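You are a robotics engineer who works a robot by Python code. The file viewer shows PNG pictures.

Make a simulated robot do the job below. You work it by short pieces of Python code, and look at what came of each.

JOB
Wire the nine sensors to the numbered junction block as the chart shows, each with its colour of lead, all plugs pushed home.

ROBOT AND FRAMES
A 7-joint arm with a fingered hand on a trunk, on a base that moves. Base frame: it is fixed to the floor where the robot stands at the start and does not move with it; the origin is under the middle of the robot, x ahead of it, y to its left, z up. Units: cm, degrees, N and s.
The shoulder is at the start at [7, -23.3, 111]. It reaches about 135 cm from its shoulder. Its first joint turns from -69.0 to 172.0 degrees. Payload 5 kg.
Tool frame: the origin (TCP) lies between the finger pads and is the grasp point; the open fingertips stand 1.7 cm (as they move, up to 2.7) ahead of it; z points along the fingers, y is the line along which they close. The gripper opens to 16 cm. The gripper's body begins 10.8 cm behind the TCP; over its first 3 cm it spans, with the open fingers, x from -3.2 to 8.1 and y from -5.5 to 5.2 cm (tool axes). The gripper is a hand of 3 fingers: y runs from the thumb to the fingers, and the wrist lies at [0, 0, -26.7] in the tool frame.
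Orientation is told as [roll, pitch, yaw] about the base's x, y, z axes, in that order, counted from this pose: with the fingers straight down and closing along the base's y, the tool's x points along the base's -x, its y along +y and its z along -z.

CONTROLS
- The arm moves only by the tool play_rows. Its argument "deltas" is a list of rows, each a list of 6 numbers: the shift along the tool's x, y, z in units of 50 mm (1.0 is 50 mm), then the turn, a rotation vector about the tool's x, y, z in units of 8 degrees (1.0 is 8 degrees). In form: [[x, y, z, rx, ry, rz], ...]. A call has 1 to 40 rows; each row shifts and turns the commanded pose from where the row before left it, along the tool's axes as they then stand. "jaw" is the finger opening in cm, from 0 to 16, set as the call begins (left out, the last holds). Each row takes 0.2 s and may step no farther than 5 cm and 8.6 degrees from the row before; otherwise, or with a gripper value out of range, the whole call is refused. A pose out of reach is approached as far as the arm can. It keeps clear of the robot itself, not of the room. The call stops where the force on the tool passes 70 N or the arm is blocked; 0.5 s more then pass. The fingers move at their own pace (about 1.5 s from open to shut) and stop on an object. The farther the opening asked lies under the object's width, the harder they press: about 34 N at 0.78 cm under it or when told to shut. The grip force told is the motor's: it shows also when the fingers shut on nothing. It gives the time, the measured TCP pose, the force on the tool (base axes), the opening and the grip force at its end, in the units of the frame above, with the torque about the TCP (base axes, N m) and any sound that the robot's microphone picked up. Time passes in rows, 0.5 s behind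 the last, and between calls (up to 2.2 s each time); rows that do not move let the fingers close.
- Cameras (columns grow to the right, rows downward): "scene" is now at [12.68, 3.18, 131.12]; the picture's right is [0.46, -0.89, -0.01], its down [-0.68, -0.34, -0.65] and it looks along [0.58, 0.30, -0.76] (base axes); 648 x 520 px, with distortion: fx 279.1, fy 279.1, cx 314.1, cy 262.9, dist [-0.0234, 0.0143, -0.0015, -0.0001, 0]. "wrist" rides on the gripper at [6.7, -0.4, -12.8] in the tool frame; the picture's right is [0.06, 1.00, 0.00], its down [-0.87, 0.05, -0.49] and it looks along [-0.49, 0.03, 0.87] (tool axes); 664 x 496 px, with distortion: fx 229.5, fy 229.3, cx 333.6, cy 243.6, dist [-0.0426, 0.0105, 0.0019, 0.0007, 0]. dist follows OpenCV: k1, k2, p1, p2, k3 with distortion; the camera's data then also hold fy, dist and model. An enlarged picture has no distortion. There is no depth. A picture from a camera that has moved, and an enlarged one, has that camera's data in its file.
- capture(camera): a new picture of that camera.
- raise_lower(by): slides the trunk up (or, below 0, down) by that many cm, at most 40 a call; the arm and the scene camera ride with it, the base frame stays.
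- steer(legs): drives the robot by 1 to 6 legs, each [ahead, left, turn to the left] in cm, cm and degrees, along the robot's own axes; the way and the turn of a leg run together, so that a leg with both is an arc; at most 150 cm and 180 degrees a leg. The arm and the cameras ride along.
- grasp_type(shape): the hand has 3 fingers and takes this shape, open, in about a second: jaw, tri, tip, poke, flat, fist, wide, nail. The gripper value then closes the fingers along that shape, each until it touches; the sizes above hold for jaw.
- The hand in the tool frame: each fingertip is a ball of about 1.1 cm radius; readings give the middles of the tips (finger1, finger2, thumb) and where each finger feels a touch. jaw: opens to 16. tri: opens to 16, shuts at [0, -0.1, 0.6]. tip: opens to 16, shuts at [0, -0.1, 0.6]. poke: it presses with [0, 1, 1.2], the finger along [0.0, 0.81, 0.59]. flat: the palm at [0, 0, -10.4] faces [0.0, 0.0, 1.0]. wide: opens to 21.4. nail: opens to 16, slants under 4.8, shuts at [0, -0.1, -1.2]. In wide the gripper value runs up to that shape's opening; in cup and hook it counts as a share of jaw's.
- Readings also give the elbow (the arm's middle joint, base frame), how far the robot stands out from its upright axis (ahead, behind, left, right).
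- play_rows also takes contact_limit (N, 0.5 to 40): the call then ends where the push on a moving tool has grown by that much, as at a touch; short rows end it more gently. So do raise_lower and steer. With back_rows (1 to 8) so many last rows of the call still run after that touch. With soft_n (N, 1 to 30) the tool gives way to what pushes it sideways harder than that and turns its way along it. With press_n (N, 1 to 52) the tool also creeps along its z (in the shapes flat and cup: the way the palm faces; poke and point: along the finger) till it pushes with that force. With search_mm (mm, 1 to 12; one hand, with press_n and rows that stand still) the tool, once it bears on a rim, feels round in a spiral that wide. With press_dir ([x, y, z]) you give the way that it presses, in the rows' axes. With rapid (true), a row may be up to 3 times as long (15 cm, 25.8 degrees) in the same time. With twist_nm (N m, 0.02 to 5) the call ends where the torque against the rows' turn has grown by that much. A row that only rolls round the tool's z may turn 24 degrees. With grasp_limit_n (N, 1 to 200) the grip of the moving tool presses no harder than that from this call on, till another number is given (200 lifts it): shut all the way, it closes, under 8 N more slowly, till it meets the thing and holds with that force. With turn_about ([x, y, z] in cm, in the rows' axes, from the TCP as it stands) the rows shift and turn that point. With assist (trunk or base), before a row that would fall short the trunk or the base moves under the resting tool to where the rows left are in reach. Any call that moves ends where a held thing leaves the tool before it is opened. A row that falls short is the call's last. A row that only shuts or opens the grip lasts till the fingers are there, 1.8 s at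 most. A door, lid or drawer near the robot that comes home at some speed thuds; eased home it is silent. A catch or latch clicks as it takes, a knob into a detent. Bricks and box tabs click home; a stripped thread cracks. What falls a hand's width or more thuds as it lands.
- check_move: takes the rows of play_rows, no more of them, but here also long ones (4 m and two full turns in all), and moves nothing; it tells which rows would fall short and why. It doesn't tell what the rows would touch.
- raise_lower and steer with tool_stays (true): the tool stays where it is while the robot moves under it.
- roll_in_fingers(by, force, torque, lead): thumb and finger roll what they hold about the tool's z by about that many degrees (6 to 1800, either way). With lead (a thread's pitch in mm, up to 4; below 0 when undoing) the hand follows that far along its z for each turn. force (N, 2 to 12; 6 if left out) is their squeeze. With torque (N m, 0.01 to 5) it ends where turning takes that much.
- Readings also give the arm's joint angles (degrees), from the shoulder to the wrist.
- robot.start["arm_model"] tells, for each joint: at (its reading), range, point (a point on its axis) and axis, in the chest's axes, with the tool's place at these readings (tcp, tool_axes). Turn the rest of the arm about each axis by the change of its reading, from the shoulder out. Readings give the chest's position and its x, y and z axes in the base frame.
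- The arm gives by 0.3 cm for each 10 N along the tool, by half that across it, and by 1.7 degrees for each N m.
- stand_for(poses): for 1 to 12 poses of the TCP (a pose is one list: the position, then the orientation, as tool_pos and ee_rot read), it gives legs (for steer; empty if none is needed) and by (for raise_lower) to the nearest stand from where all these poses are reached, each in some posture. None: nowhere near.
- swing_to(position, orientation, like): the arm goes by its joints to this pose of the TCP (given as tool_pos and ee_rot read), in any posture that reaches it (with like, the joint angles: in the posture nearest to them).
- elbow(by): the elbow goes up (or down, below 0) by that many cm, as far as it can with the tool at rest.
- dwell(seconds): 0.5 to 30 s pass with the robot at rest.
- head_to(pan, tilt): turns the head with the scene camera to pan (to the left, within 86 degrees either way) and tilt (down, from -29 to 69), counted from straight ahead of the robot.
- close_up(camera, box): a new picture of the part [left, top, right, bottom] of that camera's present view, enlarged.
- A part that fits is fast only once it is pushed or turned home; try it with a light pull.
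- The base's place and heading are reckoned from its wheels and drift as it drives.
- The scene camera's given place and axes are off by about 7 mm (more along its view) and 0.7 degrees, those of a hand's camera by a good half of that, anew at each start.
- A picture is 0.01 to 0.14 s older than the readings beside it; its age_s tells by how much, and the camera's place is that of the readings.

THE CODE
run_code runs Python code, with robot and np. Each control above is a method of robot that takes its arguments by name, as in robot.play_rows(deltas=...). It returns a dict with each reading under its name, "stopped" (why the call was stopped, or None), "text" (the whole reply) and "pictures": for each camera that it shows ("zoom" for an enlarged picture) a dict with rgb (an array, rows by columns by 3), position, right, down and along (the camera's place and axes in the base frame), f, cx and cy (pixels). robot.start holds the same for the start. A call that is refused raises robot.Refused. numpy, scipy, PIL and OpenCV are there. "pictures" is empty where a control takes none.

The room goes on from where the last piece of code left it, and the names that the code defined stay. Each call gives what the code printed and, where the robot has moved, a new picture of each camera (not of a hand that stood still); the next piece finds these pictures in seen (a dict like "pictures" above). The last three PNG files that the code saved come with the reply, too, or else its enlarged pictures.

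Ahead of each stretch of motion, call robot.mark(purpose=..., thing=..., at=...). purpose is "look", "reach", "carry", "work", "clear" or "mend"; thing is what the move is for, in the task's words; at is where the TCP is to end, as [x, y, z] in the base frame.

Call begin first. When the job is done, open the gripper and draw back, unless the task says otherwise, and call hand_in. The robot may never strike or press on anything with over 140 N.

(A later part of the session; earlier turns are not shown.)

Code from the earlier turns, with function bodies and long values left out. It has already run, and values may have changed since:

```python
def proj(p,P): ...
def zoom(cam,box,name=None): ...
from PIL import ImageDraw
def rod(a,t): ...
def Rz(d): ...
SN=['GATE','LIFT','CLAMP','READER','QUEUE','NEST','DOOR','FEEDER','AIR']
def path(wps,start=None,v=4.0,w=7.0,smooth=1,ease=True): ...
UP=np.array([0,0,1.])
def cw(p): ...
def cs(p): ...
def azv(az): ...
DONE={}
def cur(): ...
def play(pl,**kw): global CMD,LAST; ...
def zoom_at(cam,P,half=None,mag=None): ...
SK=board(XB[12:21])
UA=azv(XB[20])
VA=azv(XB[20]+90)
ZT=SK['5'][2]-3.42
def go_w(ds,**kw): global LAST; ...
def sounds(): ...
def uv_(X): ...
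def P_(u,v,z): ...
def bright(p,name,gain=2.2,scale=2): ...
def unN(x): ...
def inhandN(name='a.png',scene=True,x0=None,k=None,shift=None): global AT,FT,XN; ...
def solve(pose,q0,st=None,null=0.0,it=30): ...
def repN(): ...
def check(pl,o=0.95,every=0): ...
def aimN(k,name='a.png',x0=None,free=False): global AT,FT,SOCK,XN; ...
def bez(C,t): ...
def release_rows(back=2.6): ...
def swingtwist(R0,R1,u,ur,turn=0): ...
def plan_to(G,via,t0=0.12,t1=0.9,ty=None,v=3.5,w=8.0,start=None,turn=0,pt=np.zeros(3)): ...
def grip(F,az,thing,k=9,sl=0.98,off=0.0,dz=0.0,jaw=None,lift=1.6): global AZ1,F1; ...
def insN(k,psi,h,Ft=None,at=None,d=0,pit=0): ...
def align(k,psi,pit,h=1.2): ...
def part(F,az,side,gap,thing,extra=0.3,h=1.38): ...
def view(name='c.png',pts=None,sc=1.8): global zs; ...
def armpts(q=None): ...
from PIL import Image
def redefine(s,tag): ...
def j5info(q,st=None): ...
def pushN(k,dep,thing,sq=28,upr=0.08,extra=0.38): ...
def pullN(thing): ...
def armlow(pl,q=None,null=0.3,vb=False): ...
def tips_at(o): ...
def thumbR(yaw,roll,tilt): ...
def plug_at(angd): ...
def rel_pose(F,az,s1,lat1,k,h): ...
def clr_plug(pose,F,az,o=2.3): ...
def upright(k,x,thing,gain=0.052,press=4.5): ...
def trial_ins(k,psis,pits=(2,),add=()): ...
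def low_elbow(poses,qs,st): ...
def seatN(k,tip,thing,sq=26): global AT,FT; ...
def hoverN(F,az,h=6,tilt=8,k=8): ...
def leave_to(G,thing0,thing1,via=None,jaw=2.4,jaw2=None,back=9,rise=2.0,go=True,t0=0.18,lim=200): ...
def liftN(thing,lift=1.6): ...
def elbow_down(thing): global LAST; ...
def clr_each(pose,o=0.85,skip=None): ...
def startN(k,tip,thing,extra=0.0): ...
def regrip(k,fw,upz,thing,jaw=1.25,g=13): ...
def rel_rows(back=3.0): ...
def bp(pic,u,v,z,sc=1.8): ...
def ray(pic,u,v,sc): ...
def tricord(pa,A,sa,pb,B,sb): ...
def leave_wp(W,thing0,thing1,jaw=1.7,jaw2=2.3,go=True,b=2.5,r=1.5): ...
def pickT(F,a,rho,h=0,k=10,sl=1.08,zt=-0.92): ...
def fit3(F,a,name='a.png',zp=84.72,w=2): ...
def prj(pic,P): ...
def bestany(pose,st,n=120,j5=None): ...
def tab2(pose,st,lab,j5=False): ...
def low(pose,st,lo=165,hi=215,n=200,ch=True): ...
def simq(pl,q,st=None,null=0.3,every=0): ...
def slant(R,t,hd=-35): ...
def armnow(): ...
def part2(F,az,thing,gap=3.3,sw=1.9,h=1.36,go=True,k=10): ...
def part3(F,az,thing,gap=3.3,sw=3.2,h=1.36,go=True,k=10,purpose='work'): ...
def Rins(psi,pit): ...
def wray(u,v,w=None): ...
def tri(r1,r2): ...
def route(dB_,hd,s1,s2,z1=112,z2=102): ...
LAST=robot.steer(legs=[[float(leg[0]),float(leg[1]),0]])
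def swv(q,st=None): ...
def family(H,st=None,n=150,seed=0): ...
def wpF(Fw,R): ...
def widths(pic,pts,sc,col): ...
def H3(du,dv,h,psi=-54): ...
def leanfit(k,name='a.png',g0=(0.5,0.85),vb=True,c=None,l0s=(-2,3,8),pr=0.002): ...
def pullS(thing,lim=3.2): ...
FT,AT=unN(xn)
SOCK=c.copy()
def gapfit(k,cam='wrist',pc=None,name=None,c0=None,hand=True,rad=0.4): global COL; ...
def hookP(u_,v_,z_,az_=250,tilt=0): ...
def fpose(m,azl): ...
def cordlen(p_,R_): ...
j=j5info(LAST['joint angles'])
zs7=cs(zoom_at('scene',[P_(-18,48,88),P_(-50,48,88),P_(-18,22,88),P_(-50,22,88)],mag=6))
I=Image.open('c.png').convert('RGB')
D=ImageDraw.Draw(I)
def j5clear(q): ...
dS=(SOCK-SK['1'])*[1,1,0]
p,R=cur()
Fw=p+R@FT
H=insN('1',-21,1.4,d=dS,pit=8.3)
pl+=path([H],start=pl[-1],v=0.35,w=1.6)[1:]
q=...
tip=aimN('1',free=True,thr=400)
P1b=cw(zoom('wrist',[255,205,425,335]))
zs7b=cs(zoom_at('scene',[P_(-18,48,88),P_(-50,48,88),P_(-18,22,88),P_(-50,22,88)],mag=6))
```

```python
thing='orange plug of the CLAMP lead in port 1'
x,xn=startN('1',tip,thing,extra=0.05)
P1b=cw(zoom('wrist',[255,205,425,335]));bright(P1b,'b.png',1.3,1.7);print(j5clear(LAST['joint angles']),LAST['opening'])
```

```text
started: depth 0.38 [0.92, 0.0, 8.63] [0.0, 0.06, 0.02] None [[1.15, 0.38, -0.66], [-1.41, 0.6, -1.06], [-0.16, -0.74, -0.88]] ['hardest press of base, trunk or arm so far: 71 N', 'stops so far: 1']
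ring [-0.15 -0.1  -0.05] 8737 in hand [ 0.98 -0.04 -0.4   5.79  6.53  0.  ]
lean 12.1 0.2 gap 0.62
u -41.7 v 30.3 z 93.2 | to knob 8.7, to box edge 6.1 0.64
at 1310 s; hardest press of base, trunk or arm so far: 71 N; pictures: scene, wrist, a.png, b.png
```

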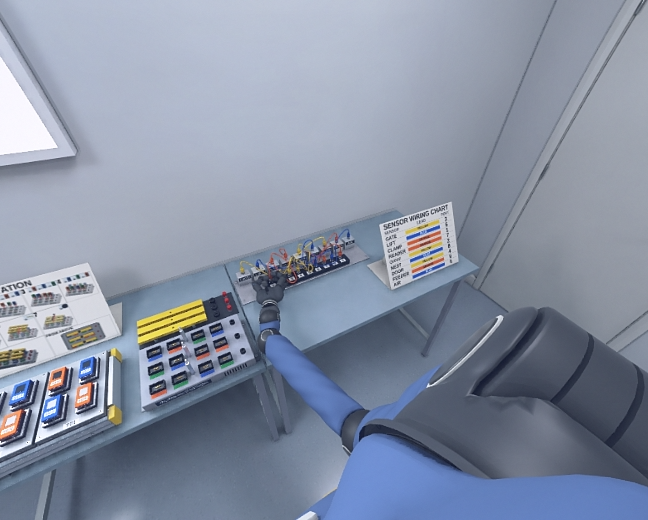

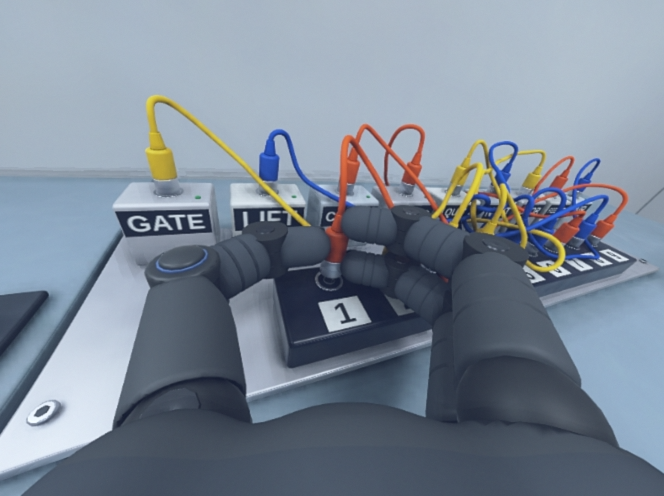

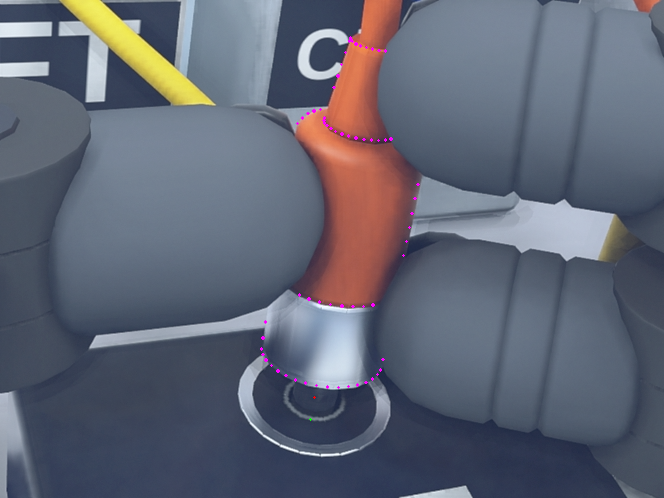

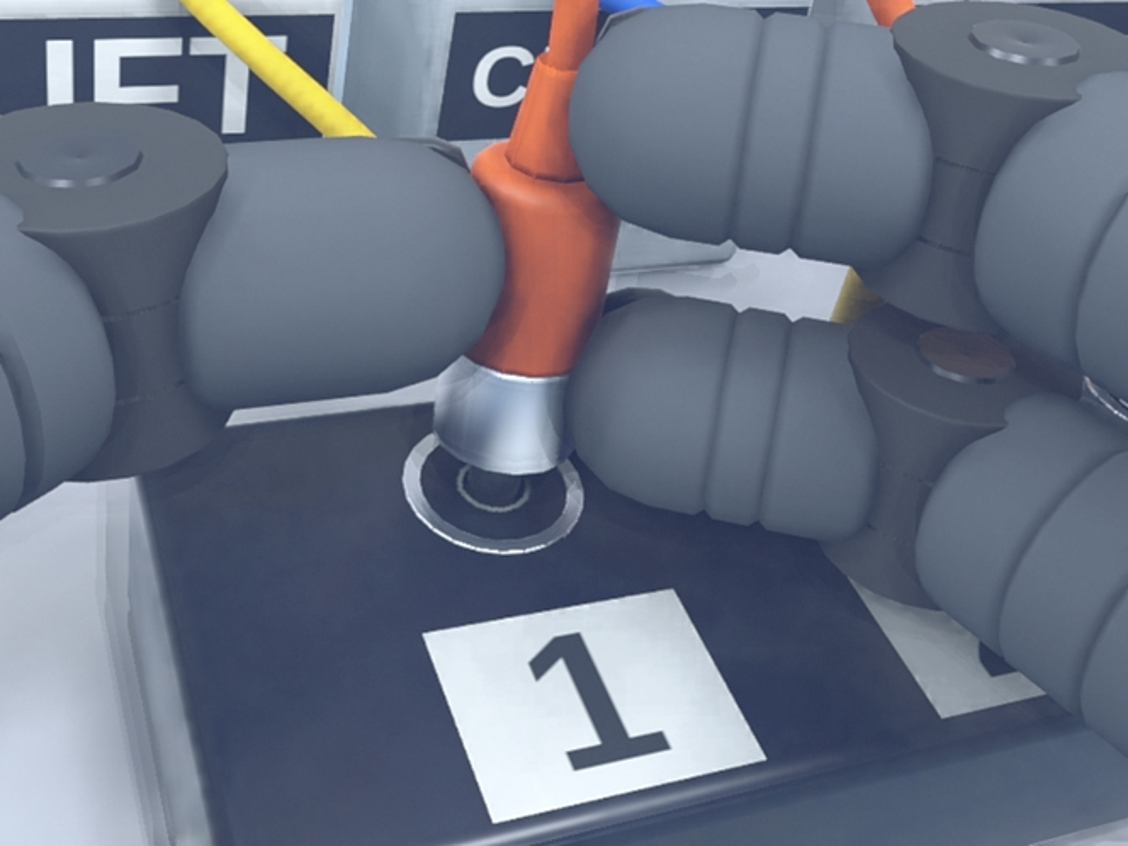

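```python
P1c=cw(zoom('wrist',[255,205,405,320]));bright(P1c,'b.png',1.3,1.7)
SOCK=bp(P1b,493,486,SK['1'][2],1.7);print(SOCK-SK['1'])
x,xn,c=leanfit('1',g0=(0.55,0.7),l0s=(6,11),pr=0.0002)
print(LAST['fingertips'],LAST['touch'],LAST['opening'])
XN=np.r_[1.0,0,-0.7,6,4,0];inhandN(name='c.png',x0=list(XN[:5]))
```

```text
[-0.22 -0.07  0.  ]
score 0.376 lean away 11.7 left 0.3 gap 0.62 dl -0.00
score 0.375 lean away 12.2 left 0.3 gap 0.60 dl -0.00
score 0.375 lean away 11.6 left 0.3 gap 0.62 dl -0.00
score 0.375 lean away 11.6 left 0.4 gap 0.62 dl -0.00
ring [-0.19 -0.09  0.  ] 7564 in hand [ 0.95 -0.05 -0.48  5.67  6.14  0.  ]
[[1.46, 1.23, -1.29], [-1.51, 1.4, -1.14], [0.03, -1.54, -1.37]] [[1.15, 0.38, -0.66], [-1.41, 0.6, -1.06], [-0.16, -0.74, -0.88]] 0.64
in hand: s2 0.84 y -0.05 z -0.72 skew 5.3 pitch 3.5 shift [ 0.04 -0.01] score 0.50 | tip [-3.15 -0.35 -0.92]
at 1310 s; hardest press of base, trunk or arm so far: 71 N; pictures: b.png, a.png, c.png
```

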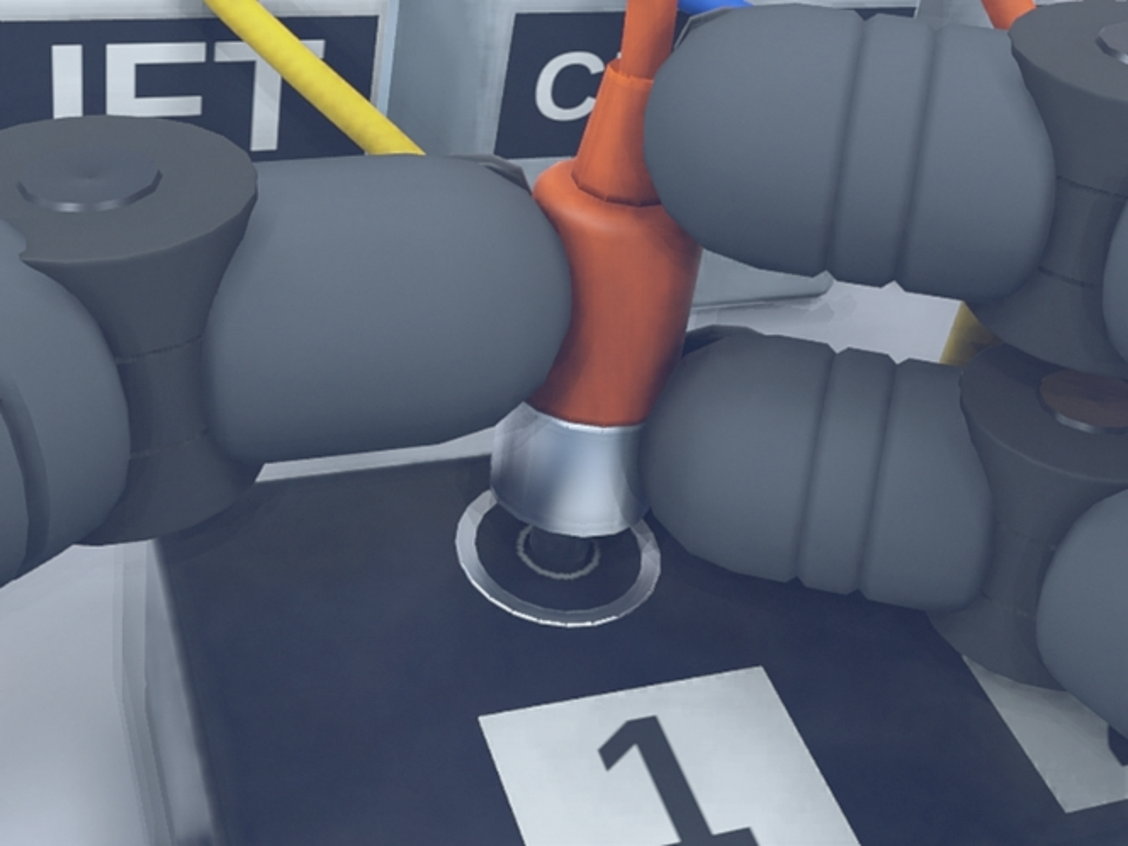

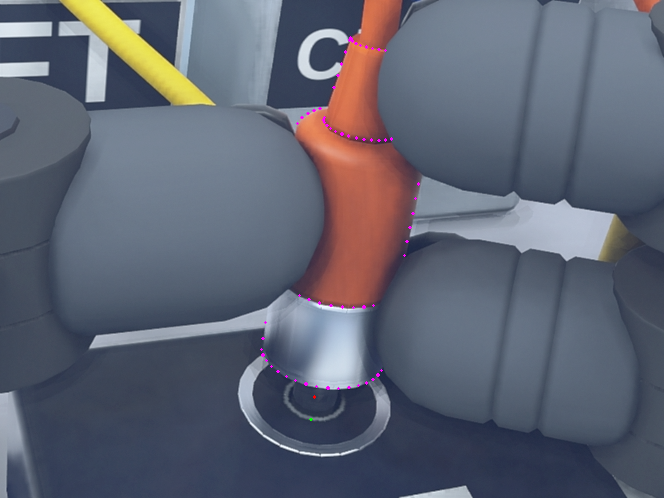

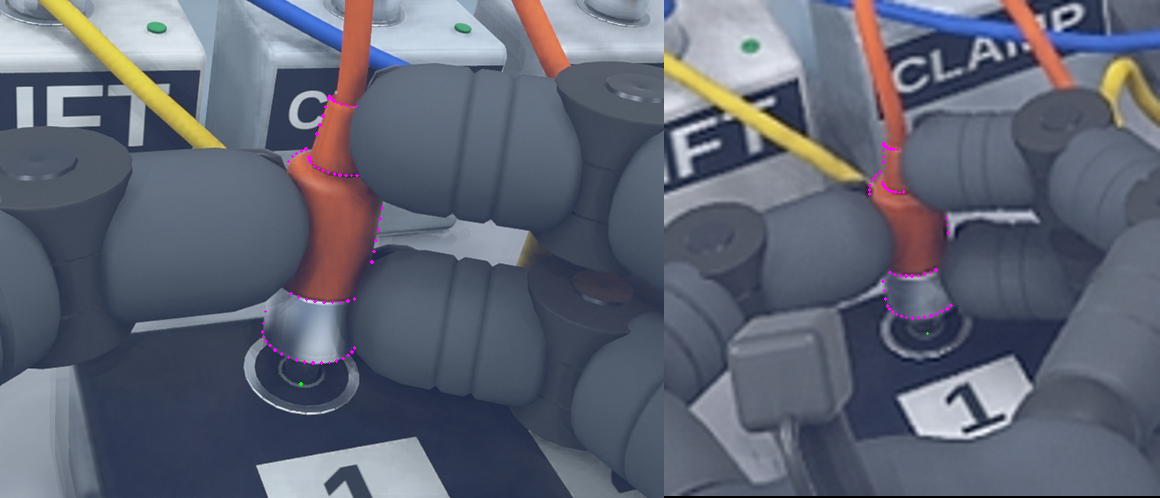

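```python
p,R=cur();zt=R[:,2]*[1,1,0];zt/=np.linalg.norm(zt);lt=np.cross(UP,zt);pin=c-UP*0.1
def turned(deg,back):
    Q=rod(lt,np.radians(-deg));return (pin+Q@(p-pin)-zt*back,Q@R)
n=8;pl=[turned(1.2*s,0.5*s) for s in np.linspace(0,1,n+1)];pl.append(pl[-1])
q,e=solve(pl[-1],LAST['joint angles']);print(j5clear(q),'pitch',np.degrees(np.arcsin(-pl[-1][1][2,2])),np.degrees(np.arcsin(-R[2,2])))
robot.mark(purpose='work',thing=thing,at=list(map(float,pl[-1][0])))
play(pl,press_n=4.5,press_dir=list(map(float,R.T@-UP)));print('moved',cur()[0]-p,j5clear(LAST['joint angles']))
SOCK=c.copy();x,xn,c=leanfit('1',g0=(0.45,0.6),l0s=(1,6),pr=0.0002)
P1c=cw(zoom('wrist',[255,205,405,320]));bright(P1c,'b.png',1.3,1.7)
```

```text
u -42.0 v 30.5 z 92.4 | to knob 8.7, to box edge 5.9 pitch 4.385027582864962 5.585027582864961
t 1312.4 stop None pos [47.37 63.42 90.16] err [ 0.04  0.01 -0.14] ang 0.5 F [2.8, 2.0, 4.6] open 0.55 grip 14.4 q [10.7, 6.8, -4.3, 74.4, 35.4, -4.0, 92.7] elb [-27.12, 56.99, 100.33]
    torque: [-0.01, -0.02, -0.02] | fingertips: [[1.53, 1.06, -1.32], [-1.46, 1.23, -1.22], [0.0, -1.57, -1.28]] | touch: [[1.12, 0.42, -0.51], [-1.23, 0.5, -0.45], [-0.43, -0.72, -0.52]] | joints allow a turn about the tool's z of: [80.0, -360.0] | hardest press of base, trunk or arm so far: 71 N | stops so far: 1
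moved [-0.5   0.14 -0.12] u -42.3 v 30.7 z 92.5 | to knob 8.6, to box edge 5.7
score 0.326 lean away 3.0 left 1.3 gap 0.56 dl -0.01
score 0.326 lean away 3.1 left 1.2 gap 0.56 dl -0.01
score 0.322 lean away 3.5 left 1.7 gap 0.55 dl -0.03
score 0.321 lean away 3.3 left 1.5 gap 0.56 dl -0.02
ring [-0.33 -0.01  0.  ] 5315 in hand [ 0.89 -0.11 -0.57  5.19 -1.24  0.  ]
at 1312 s; hardest press of base, trunk or arm so far: 71 N; pictures: scene, wrist, a.png, b.png
```

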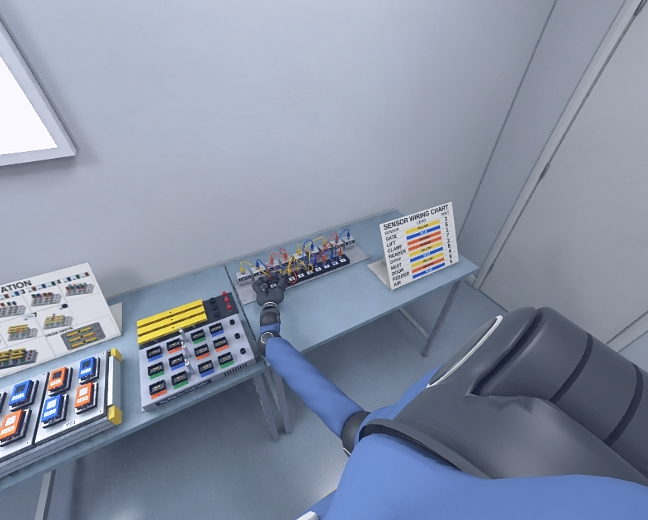

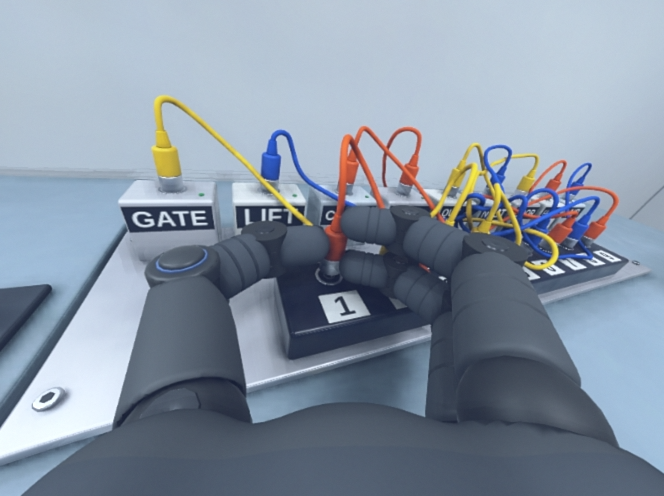

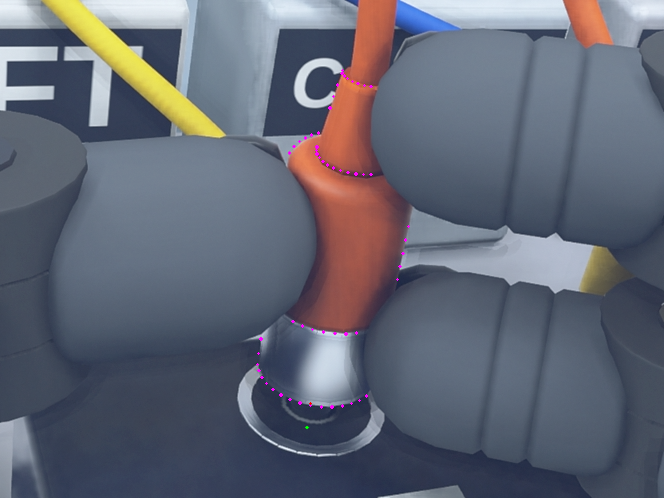

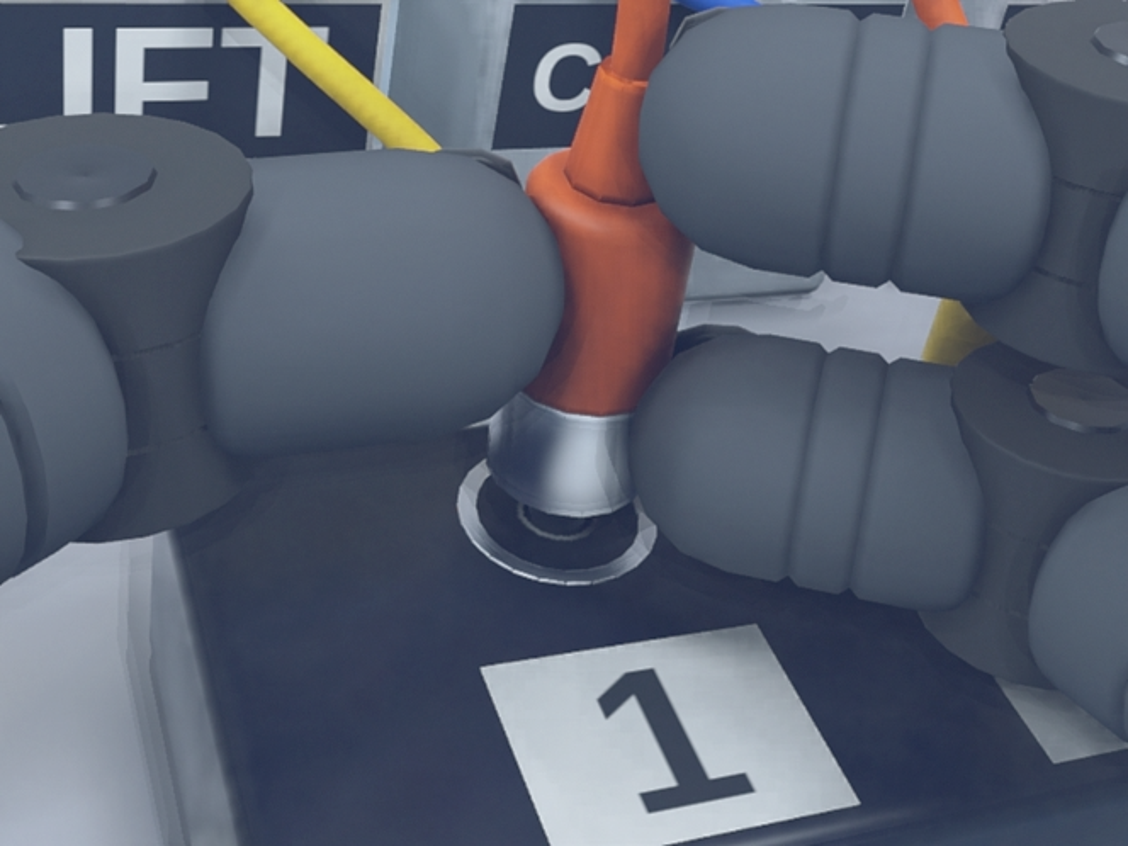

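```python
FT,AT=unN(xn);SOCK=c.copy()
p,R=cur();a=R@AT;up_=a*[1,1,0]*2.0;n=0.95
robot.mark(purpose='work',thing=thing,at=list(map(float,p-UP*0.5)))
go_w([0*UP]+[-UP*n/6+up_*0.12]*6+[0*UP]*2,grasp_limit_n=24,contact_limit=19);sn=sounds()
print('moved',cur()[0]-p,LAST.get('mean force'),LAST['ft_force'],LAST['torque'],LAST['stopped'],sn,LAST.get('touch'),LAST['opening'],j5clear(LAST['joint angles']))
P1c=cw(zoom('wrist',[255,205,405,320]));bright(P1c,'a.png',1.3,1.7)
if any('snap' in s_ or 'click' in s_ for s_ in sn):
    if pullS(thing): DONE['1']='o'
    P1c=cw(zoom('wrist',[255,205,405,320]));bright(P1c,'b.png',1.3,1.7);print('1' in DONE)
```

```text
moved [-0.11  0.06 -0.43] [2.1, 1.7, 11.05] [3.7, 2.4, 11.1] [0.06, -0.06, 0.0] None ['heard: snap', 'hardest press of base, trunk or arm so far: 71 N', 'stops so far: 1'] [[1.17, 0.31, -0.43], [-1.19, 0.57, -0.41], [-0.31, -0.84, -0.34]] 0.17 u -42.3 v 30.8 z 92.1 | to knob 8.5, to box edge 5.6
unloaded [3.0, 2.2, 3.8] [-0.01 -0.   -0.04]
pull [2.3, 1.6, -0.2] None [-0.08  0.03  0.02] stopped in row 11: the force on the tool changed by as much as was asked; the commanded pose now lies on the row's line, as far along as the tool got ['hardest press of base, trunk or arm so far: 71 N', 'stops so far: 1', "stopped in row 11: the force on the tool changed by as much as was asked; the commanded pose now lies on the row's line, as far along as the tool got"]
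True
at 1318 s; hardest press of base, trunk or arm so far: 71 N; pictures: scene, wrist, a.png, b.png
```

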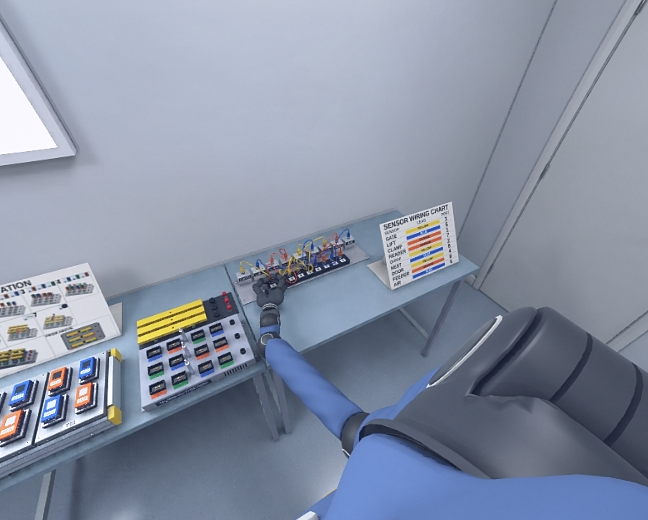

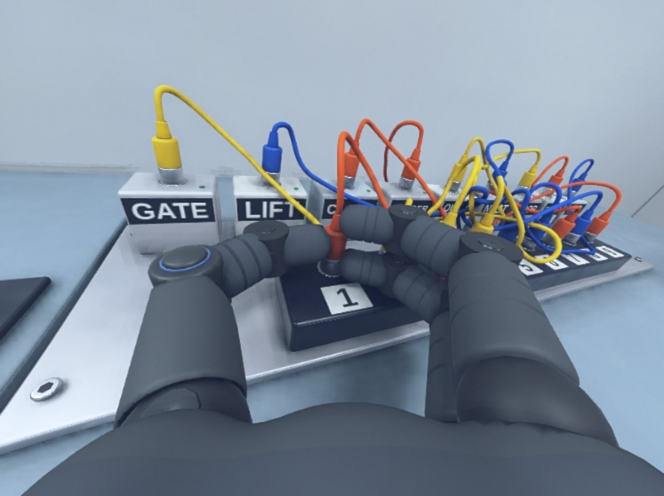

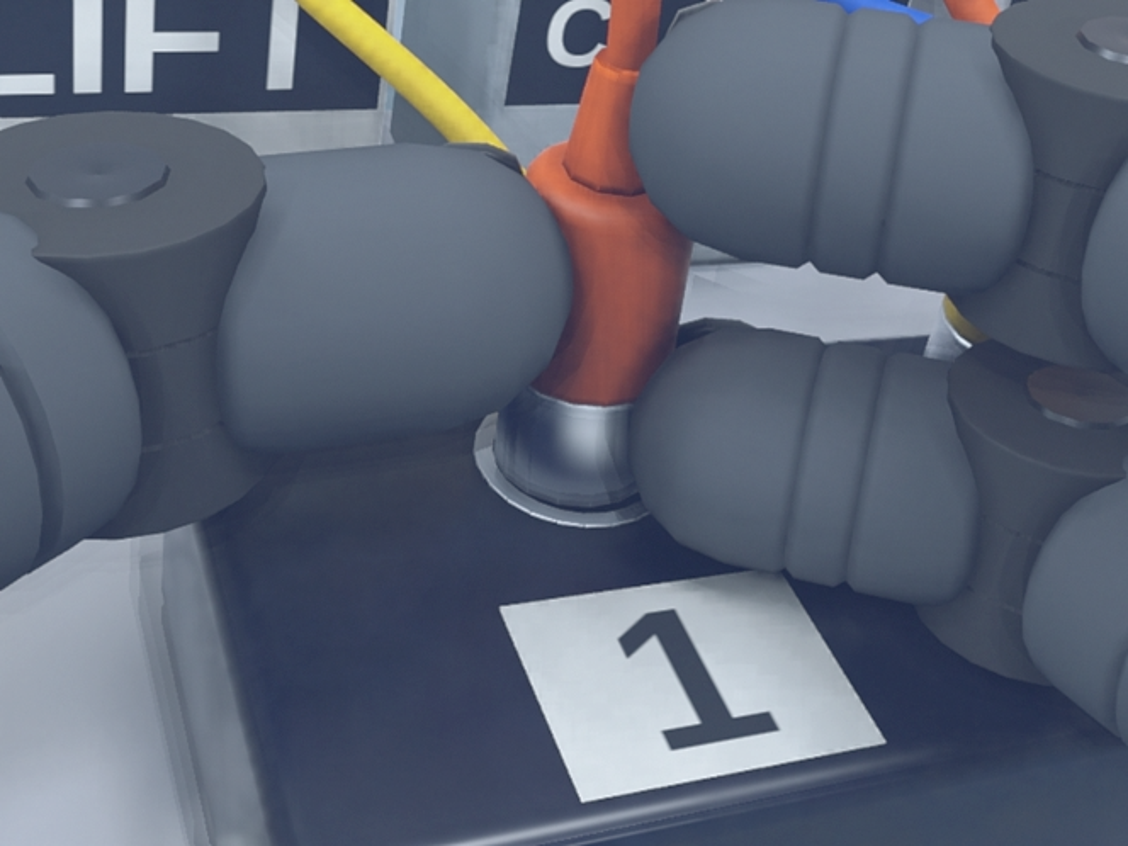

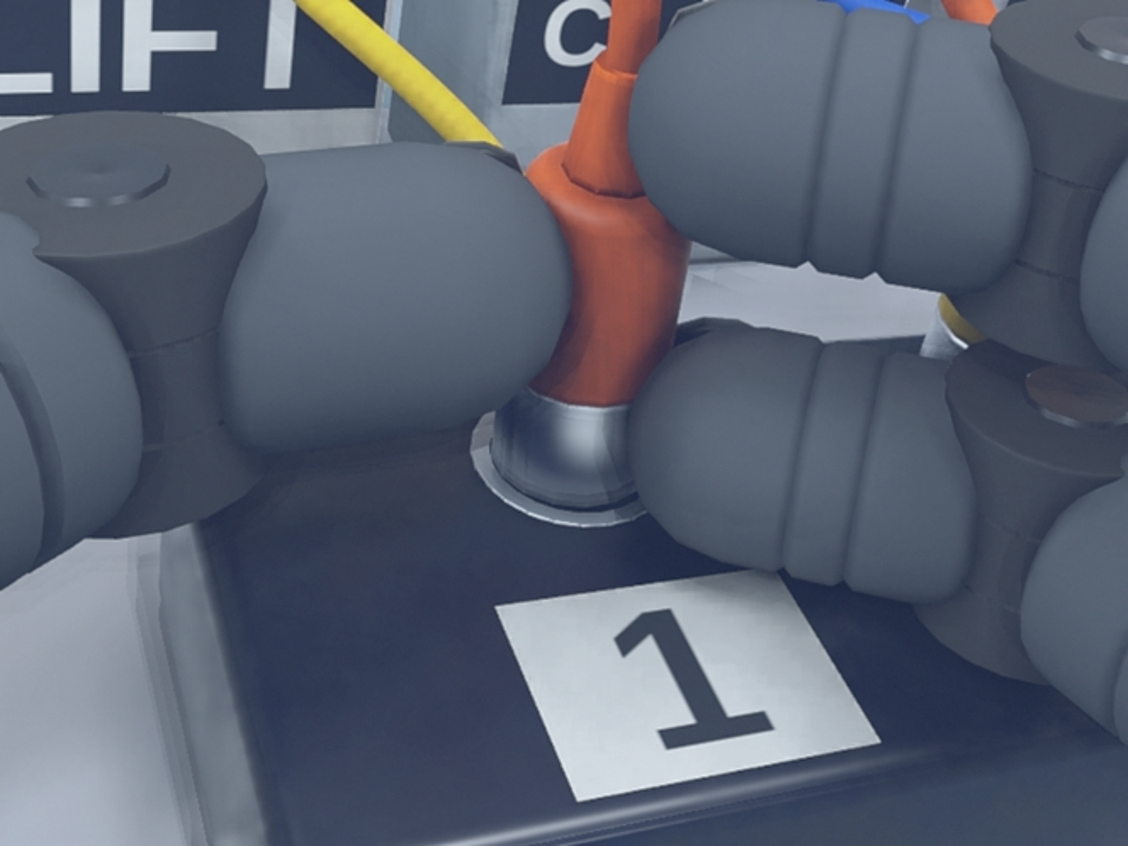

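```python
p,R=cur();bk=-UA*0.99+VA*0.1
rl=[(p,R),(p-UP*0.05,R),(p+UP*0.2+bk*0.2,R),(p+UP*0.8+bk*1.2,R),(p+UP*1.7+bk*2.8,R),(p+UP*3.0+bk*5.0,R),(p+UP*4.4+bk*7.4-VA*0.6,R)]
E=(P_(-33,4,100.5),Rins(-12,12))
pl=path([(rl[-1][0]+bk*4+UP*2.2-VA*2,R),E],start=rl[-1],v=3.2,w=5)
q=np.array(LAST['joint angles'])
for w in rl[1:]+pl[1:4]:
    q,e=solve(w,q);print(j5clear(q),clr_each(w,1.7,skip='1'))
armlow(rl+pl[1:]);ok,pc=check(rl+pl[1:],1.7)
if ok:
    robot.mark(purpose='clear',thing=thing,at=list(map(float,E[0])))
    play(rl,jaw=1.7,grasp_limit_n=200,contact_limit=12)
    if not LAST['stopped']: play(pl,jaw=12)
    view('c.png',[P_(3,34,97),P_(-18,32,ZT),P_(3,-33,97),P_(-18,-33,ZT)])
```

```text
u -42.1 v 30.6 z 91.8 | to knob 8.6, to box edge 5.8 {'2': [1.33, 1.42, 1.55]}
u -42.3 v 30.6 z 92.0 | to knob 8.7, to box edge 5.8 {}
u -43.3 v 30.6 z 92.5 | to knob 9.2, to box edge 5.8 {}
u -44.9 v 30.8 z 93.2 | to knob 9.9, to box edge 5.6 {}
u -47.1 v 31.0 z 94.2 | to knob 11.3, to box edge 5.4 {}
u -49.5 v 30.6 z 95.3 | to knob 13.4, to box edge 5.8 {}
u -51.0 v 29.9 z 96.0 | to knob 15.0, to box edge 6.5 {}
u -53.0 v 28.7 z 97.0 | to knob 17.3, to box edge 7.7 {}
u -55.4 v 26.5 z 98.0 | to knob 20.6, to box edge 9.9 {}
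j5 low 91.8 margin 28(j4) chart 38.4 err 0.0 q [-23.  25.   4. 116.  23. -27. 106.] elbow [-50.  31. 106.]
15 rows {'table': 2.66, 'wall': 24.72, 'sens': 4.97, 'block': 0.2, 'chart': 28.43, 'plugs': 0.45} | every row is in reach
t 1322.8 stop None pos [39.98 62.74 94.11] err [ 0.09 -0.   -0.04] ang 0.3 F [0.5, 0.5, -1.3] open 1.69 grip 0.0 q [2.7, 6.7, -4.4, 88.8, 37.0, -9.0, 88.3] elb [-34.52, 54.55, 98.73]
    torque: [-0.02, 0.0, 0.0] | fingertips: [[1.5, 1.86, -1.25], [-1.44, 1.9, -1.18], [0.08, -2.1, -1.29]] | joints allow a turn about the tool's z of: [80.0, -290.0] | hardest press of base, trunk or arm so far: 71 N | stops so far: 1
t 1325.0 stop None pos [ 24.12  46.69 100.57] err [-0.12 -0.03  0.07] ang 0.4 F [0.0, 1.0, 0.2] open 11.82 grip 0.0 q [-22.0, 20.8, 7.2, 117.0, 20.2, -27.6, 103.8] elb [-50.65, 33.38, 104.28]
    torque: [-0.01, 0.02, 0.01] | fingertips: [[1.52, 7.01, 0.71], [-1.53, 6.98, 0.64], [0.04, -7.25, 0.5]] | joints allow a turn about the tool's z of: [80.0, -300.0] | hardest press of base, trunk or arm so far: 71 N | stops so far: 1
at 1325 s; hardest press of base, trunk or arm so far: 71 N; pictures: scene, wrist, c.png
```

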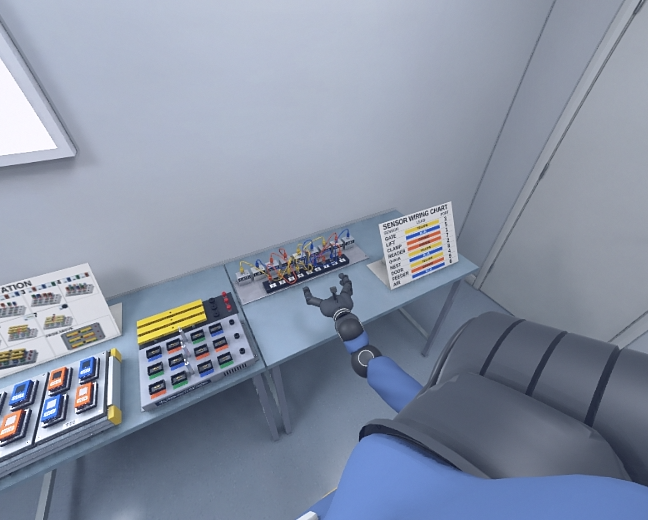

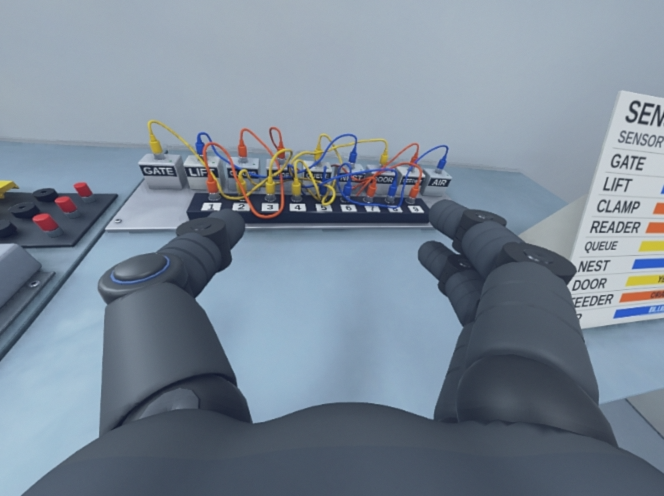

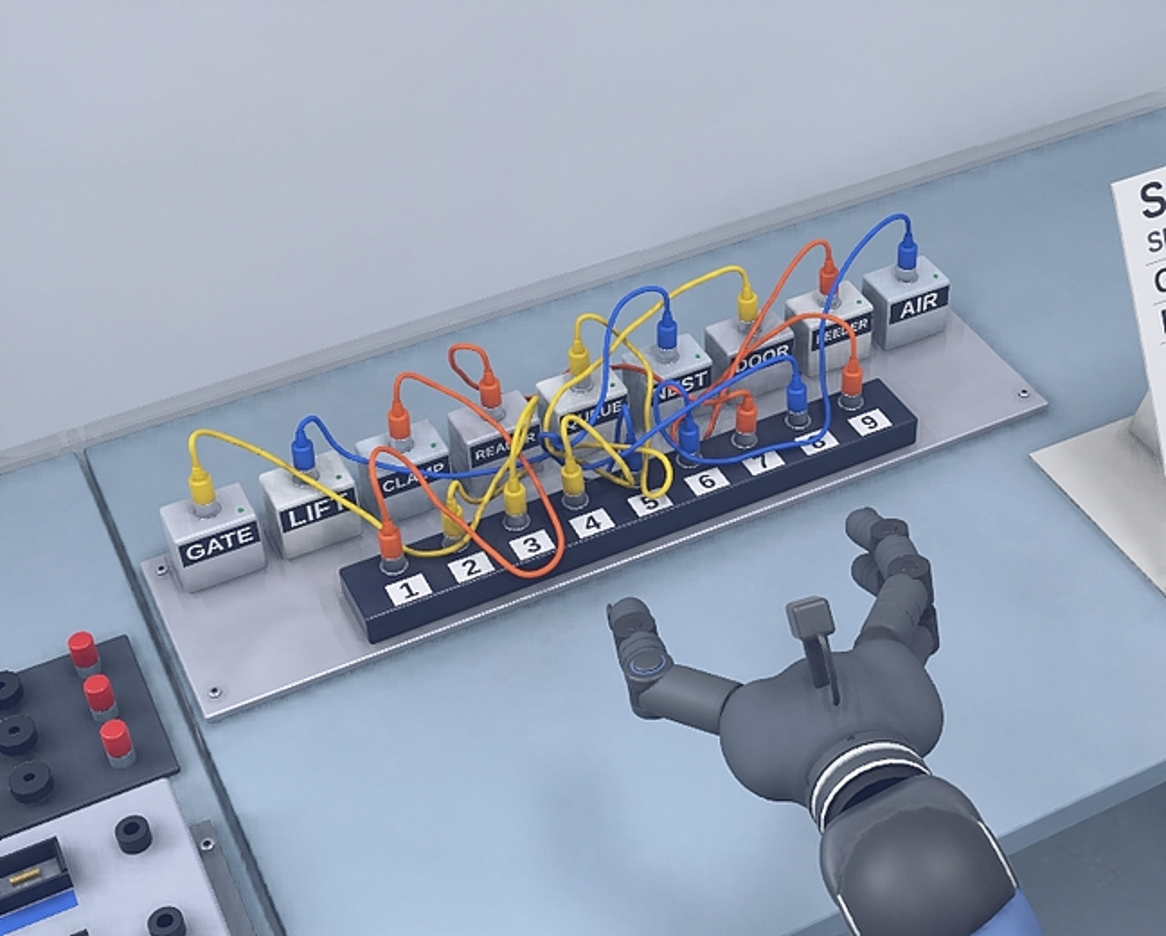

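```python
WA=cw(zoom('wrist',[135,112,255,222]));WB=cw(zoom('wrist',[240,118,360,222]));WC=cw(zoom('wrist',[340,122,460,222]))
bright(WA,'a.png',1.3,1.7);bright(WB,'b.png',1.3,1.7);bright(WC,'c.png',1.3,1.7)
```

```text
at 1325 s; hardest press of base, trunk or arm so far: 71 N; pictures: a.png, b.png, c.png
```

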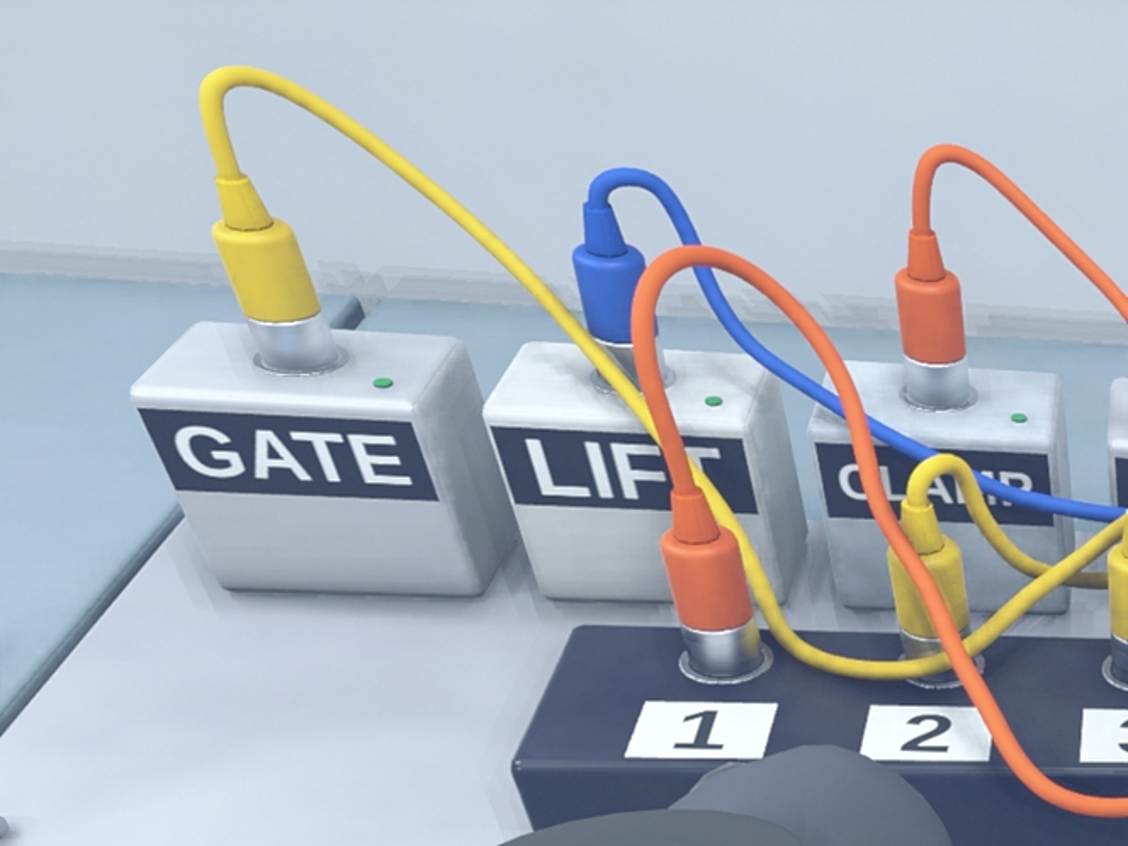

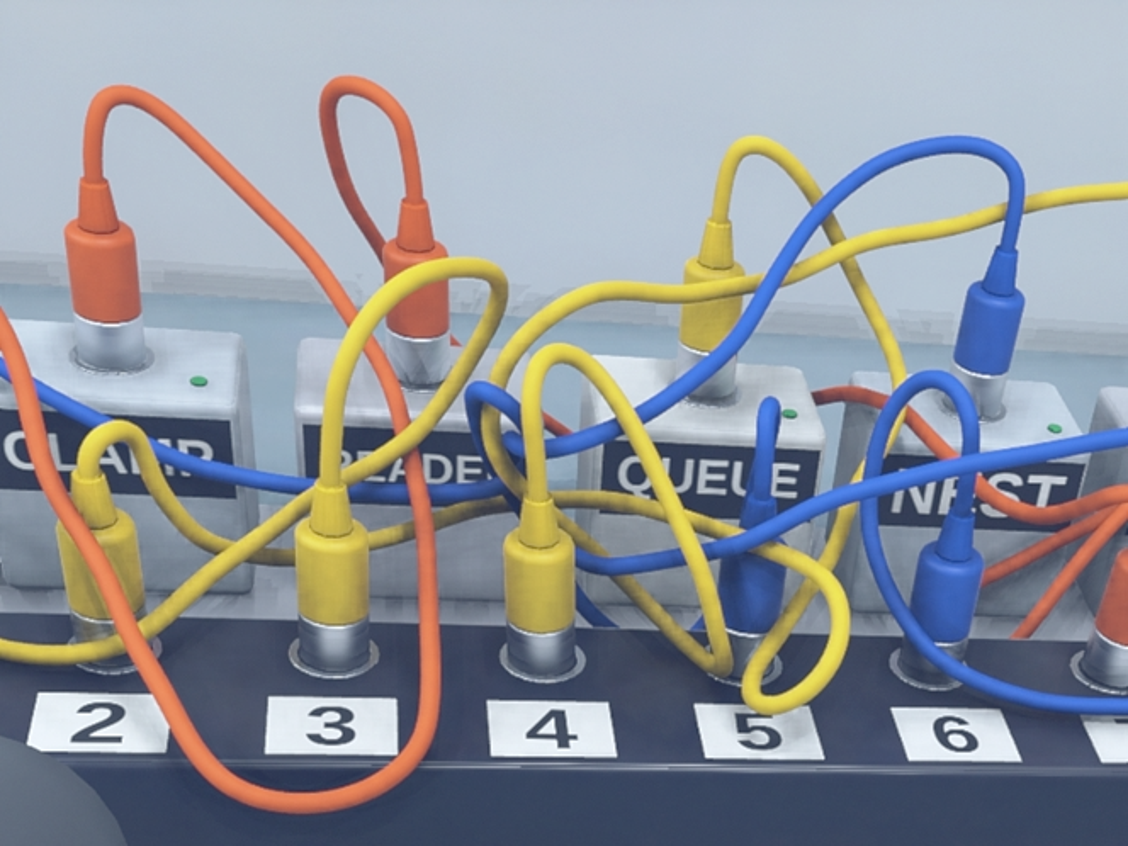

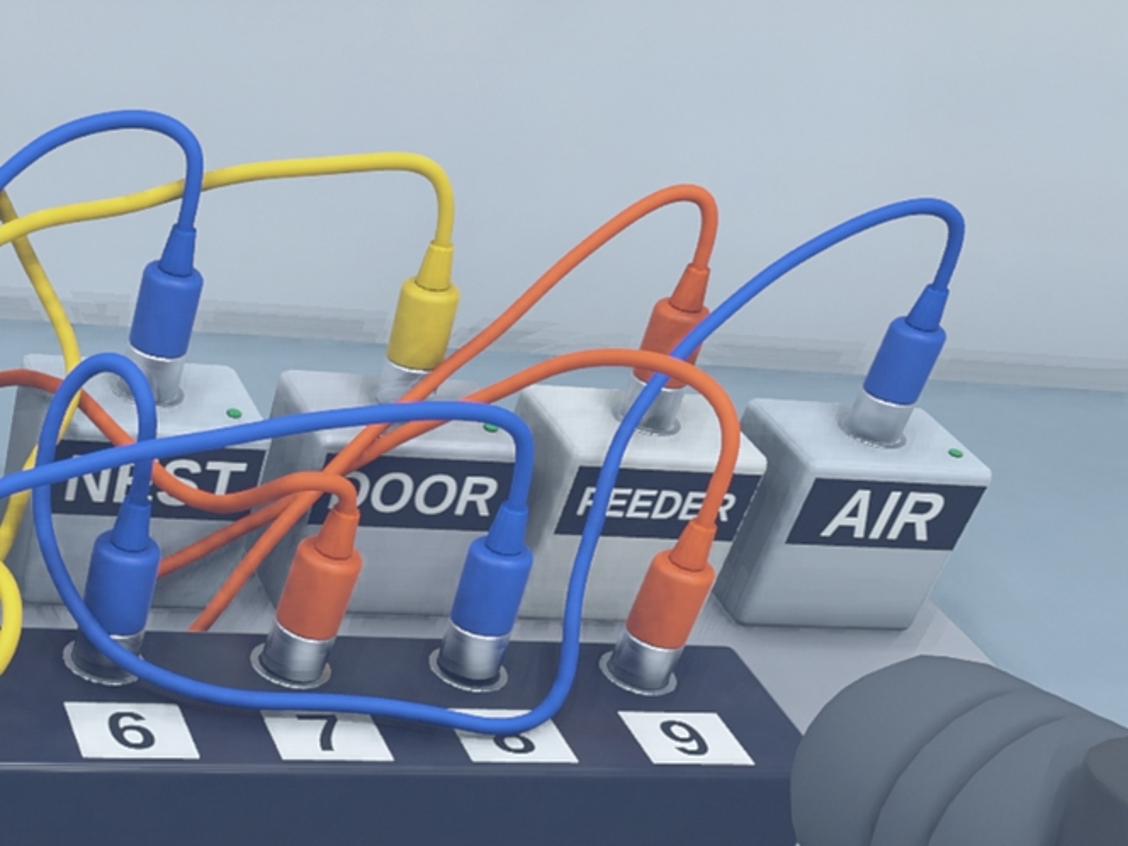

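```python
ims=[];GP={}
for k in ['1','2','3','4','5','6','7','8','9']+list(SN):
    im,x_,pc_=gapfit(k,rad=0.7);GP[k]=(x_,pc_,im)
def crop(k,w=150,h=260):
    x_,pc_,im=GP[k];u_,v_=proj(pc_,[SK[k]+UP*1.8])[0];I=Image.fromarray(np.asarray(im)) if not isinstance(im,Image.Image) else im
    return I.crop((int(u_-w/2),int(v_-h/2),int(u_+w/2),int(v_+h/2)))
for nm,ks in (('a.png',['1','2','3','4','5','6','7','8','9']),('b.png',list(SN))):
    I=Image.new('RGB',(150*9,260))
    for i,k in enumerate(ks): I.paste(crop(k),(150*i,0))
    I.save(nm)
```

```text
1 ring [-0.29 -0.09  0.  ] 1314 score 0.31 lean 6.0 0.9 gap -0.04
2 ring [-0.58 -0.34  0.  ] 747 score 0.22 lean 1.2 2.9 gap 0.22
3 ring [-0.32 -0.09  0.  ] 1174 score 0.34 lean 5.5 -1.7 gap -0.04
4 ring [-0.32 -0.09  0.  ] 1739 score 0.35 lean 3.0 3.2 gap -0.05
5 ring [0.71 0.07 0.  ] 971 score 0.13 lean -0.2 -0.9 gap 0.48
6 ring [ 0.69 -0.49  0.  ] 856 score 0.21 lean 3.0 4.3 gap -0.61
7 ring [-0.38 -0.09  0.  ] 975 score 0.41 lean -0.5 -3.5 gap 0.08
8 ring [-0.42 -0.05  0.  ] 952 score 0.37 lean 5.2 1.3 gap 0.16
9 ring [-0.42 -0.05  0.  ] 1019 score 0.41 lean 4.0 -3.2 gap -0.03
GATE ring [-0.74 -0.22  0.  ] 303 score 0.21 lean 3.5 -1.7 gap 0.22
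LIFT ring [-0.3 -0.1  0. ] 411 score 0.23 lean 4.8 -1.9 gap -0.03
CLAMP ring [-0.78 -0.38  0.  ] 309 score 0.31 lean 3.9 1.5 gap 0.18
READER ring [-0.62 -0.43  0.  ] 425 score 0.20 lean 1.6 5.2 gap 0.26
QUEUE ring [-0.46  0.03  0.  ] 380 score 0.26 lean 3.3 -2.2 gap 0.17
NEST ring [-0.69  0.63  0.  ] 407 score 0.05 lean -0.8 -3.7 gap 0.25
DOOR ring [ 0.21 -0.74  0.  ] 196 score 0.09 lean 1.8 4.2 gap -0.19
FEEDER ring [-0.62 -0.19  0.  ] 460 score 0.18 lean 4.6 3.9 gap 0.08
AIR ring [-0.54  0.05  0.  ] 350 score 0.29 lean 1.0 0.5 gap 0.07
at 1325 s; hardest press of base, trunk or arm so far: 71 N; pictures: a.png, b.png
```

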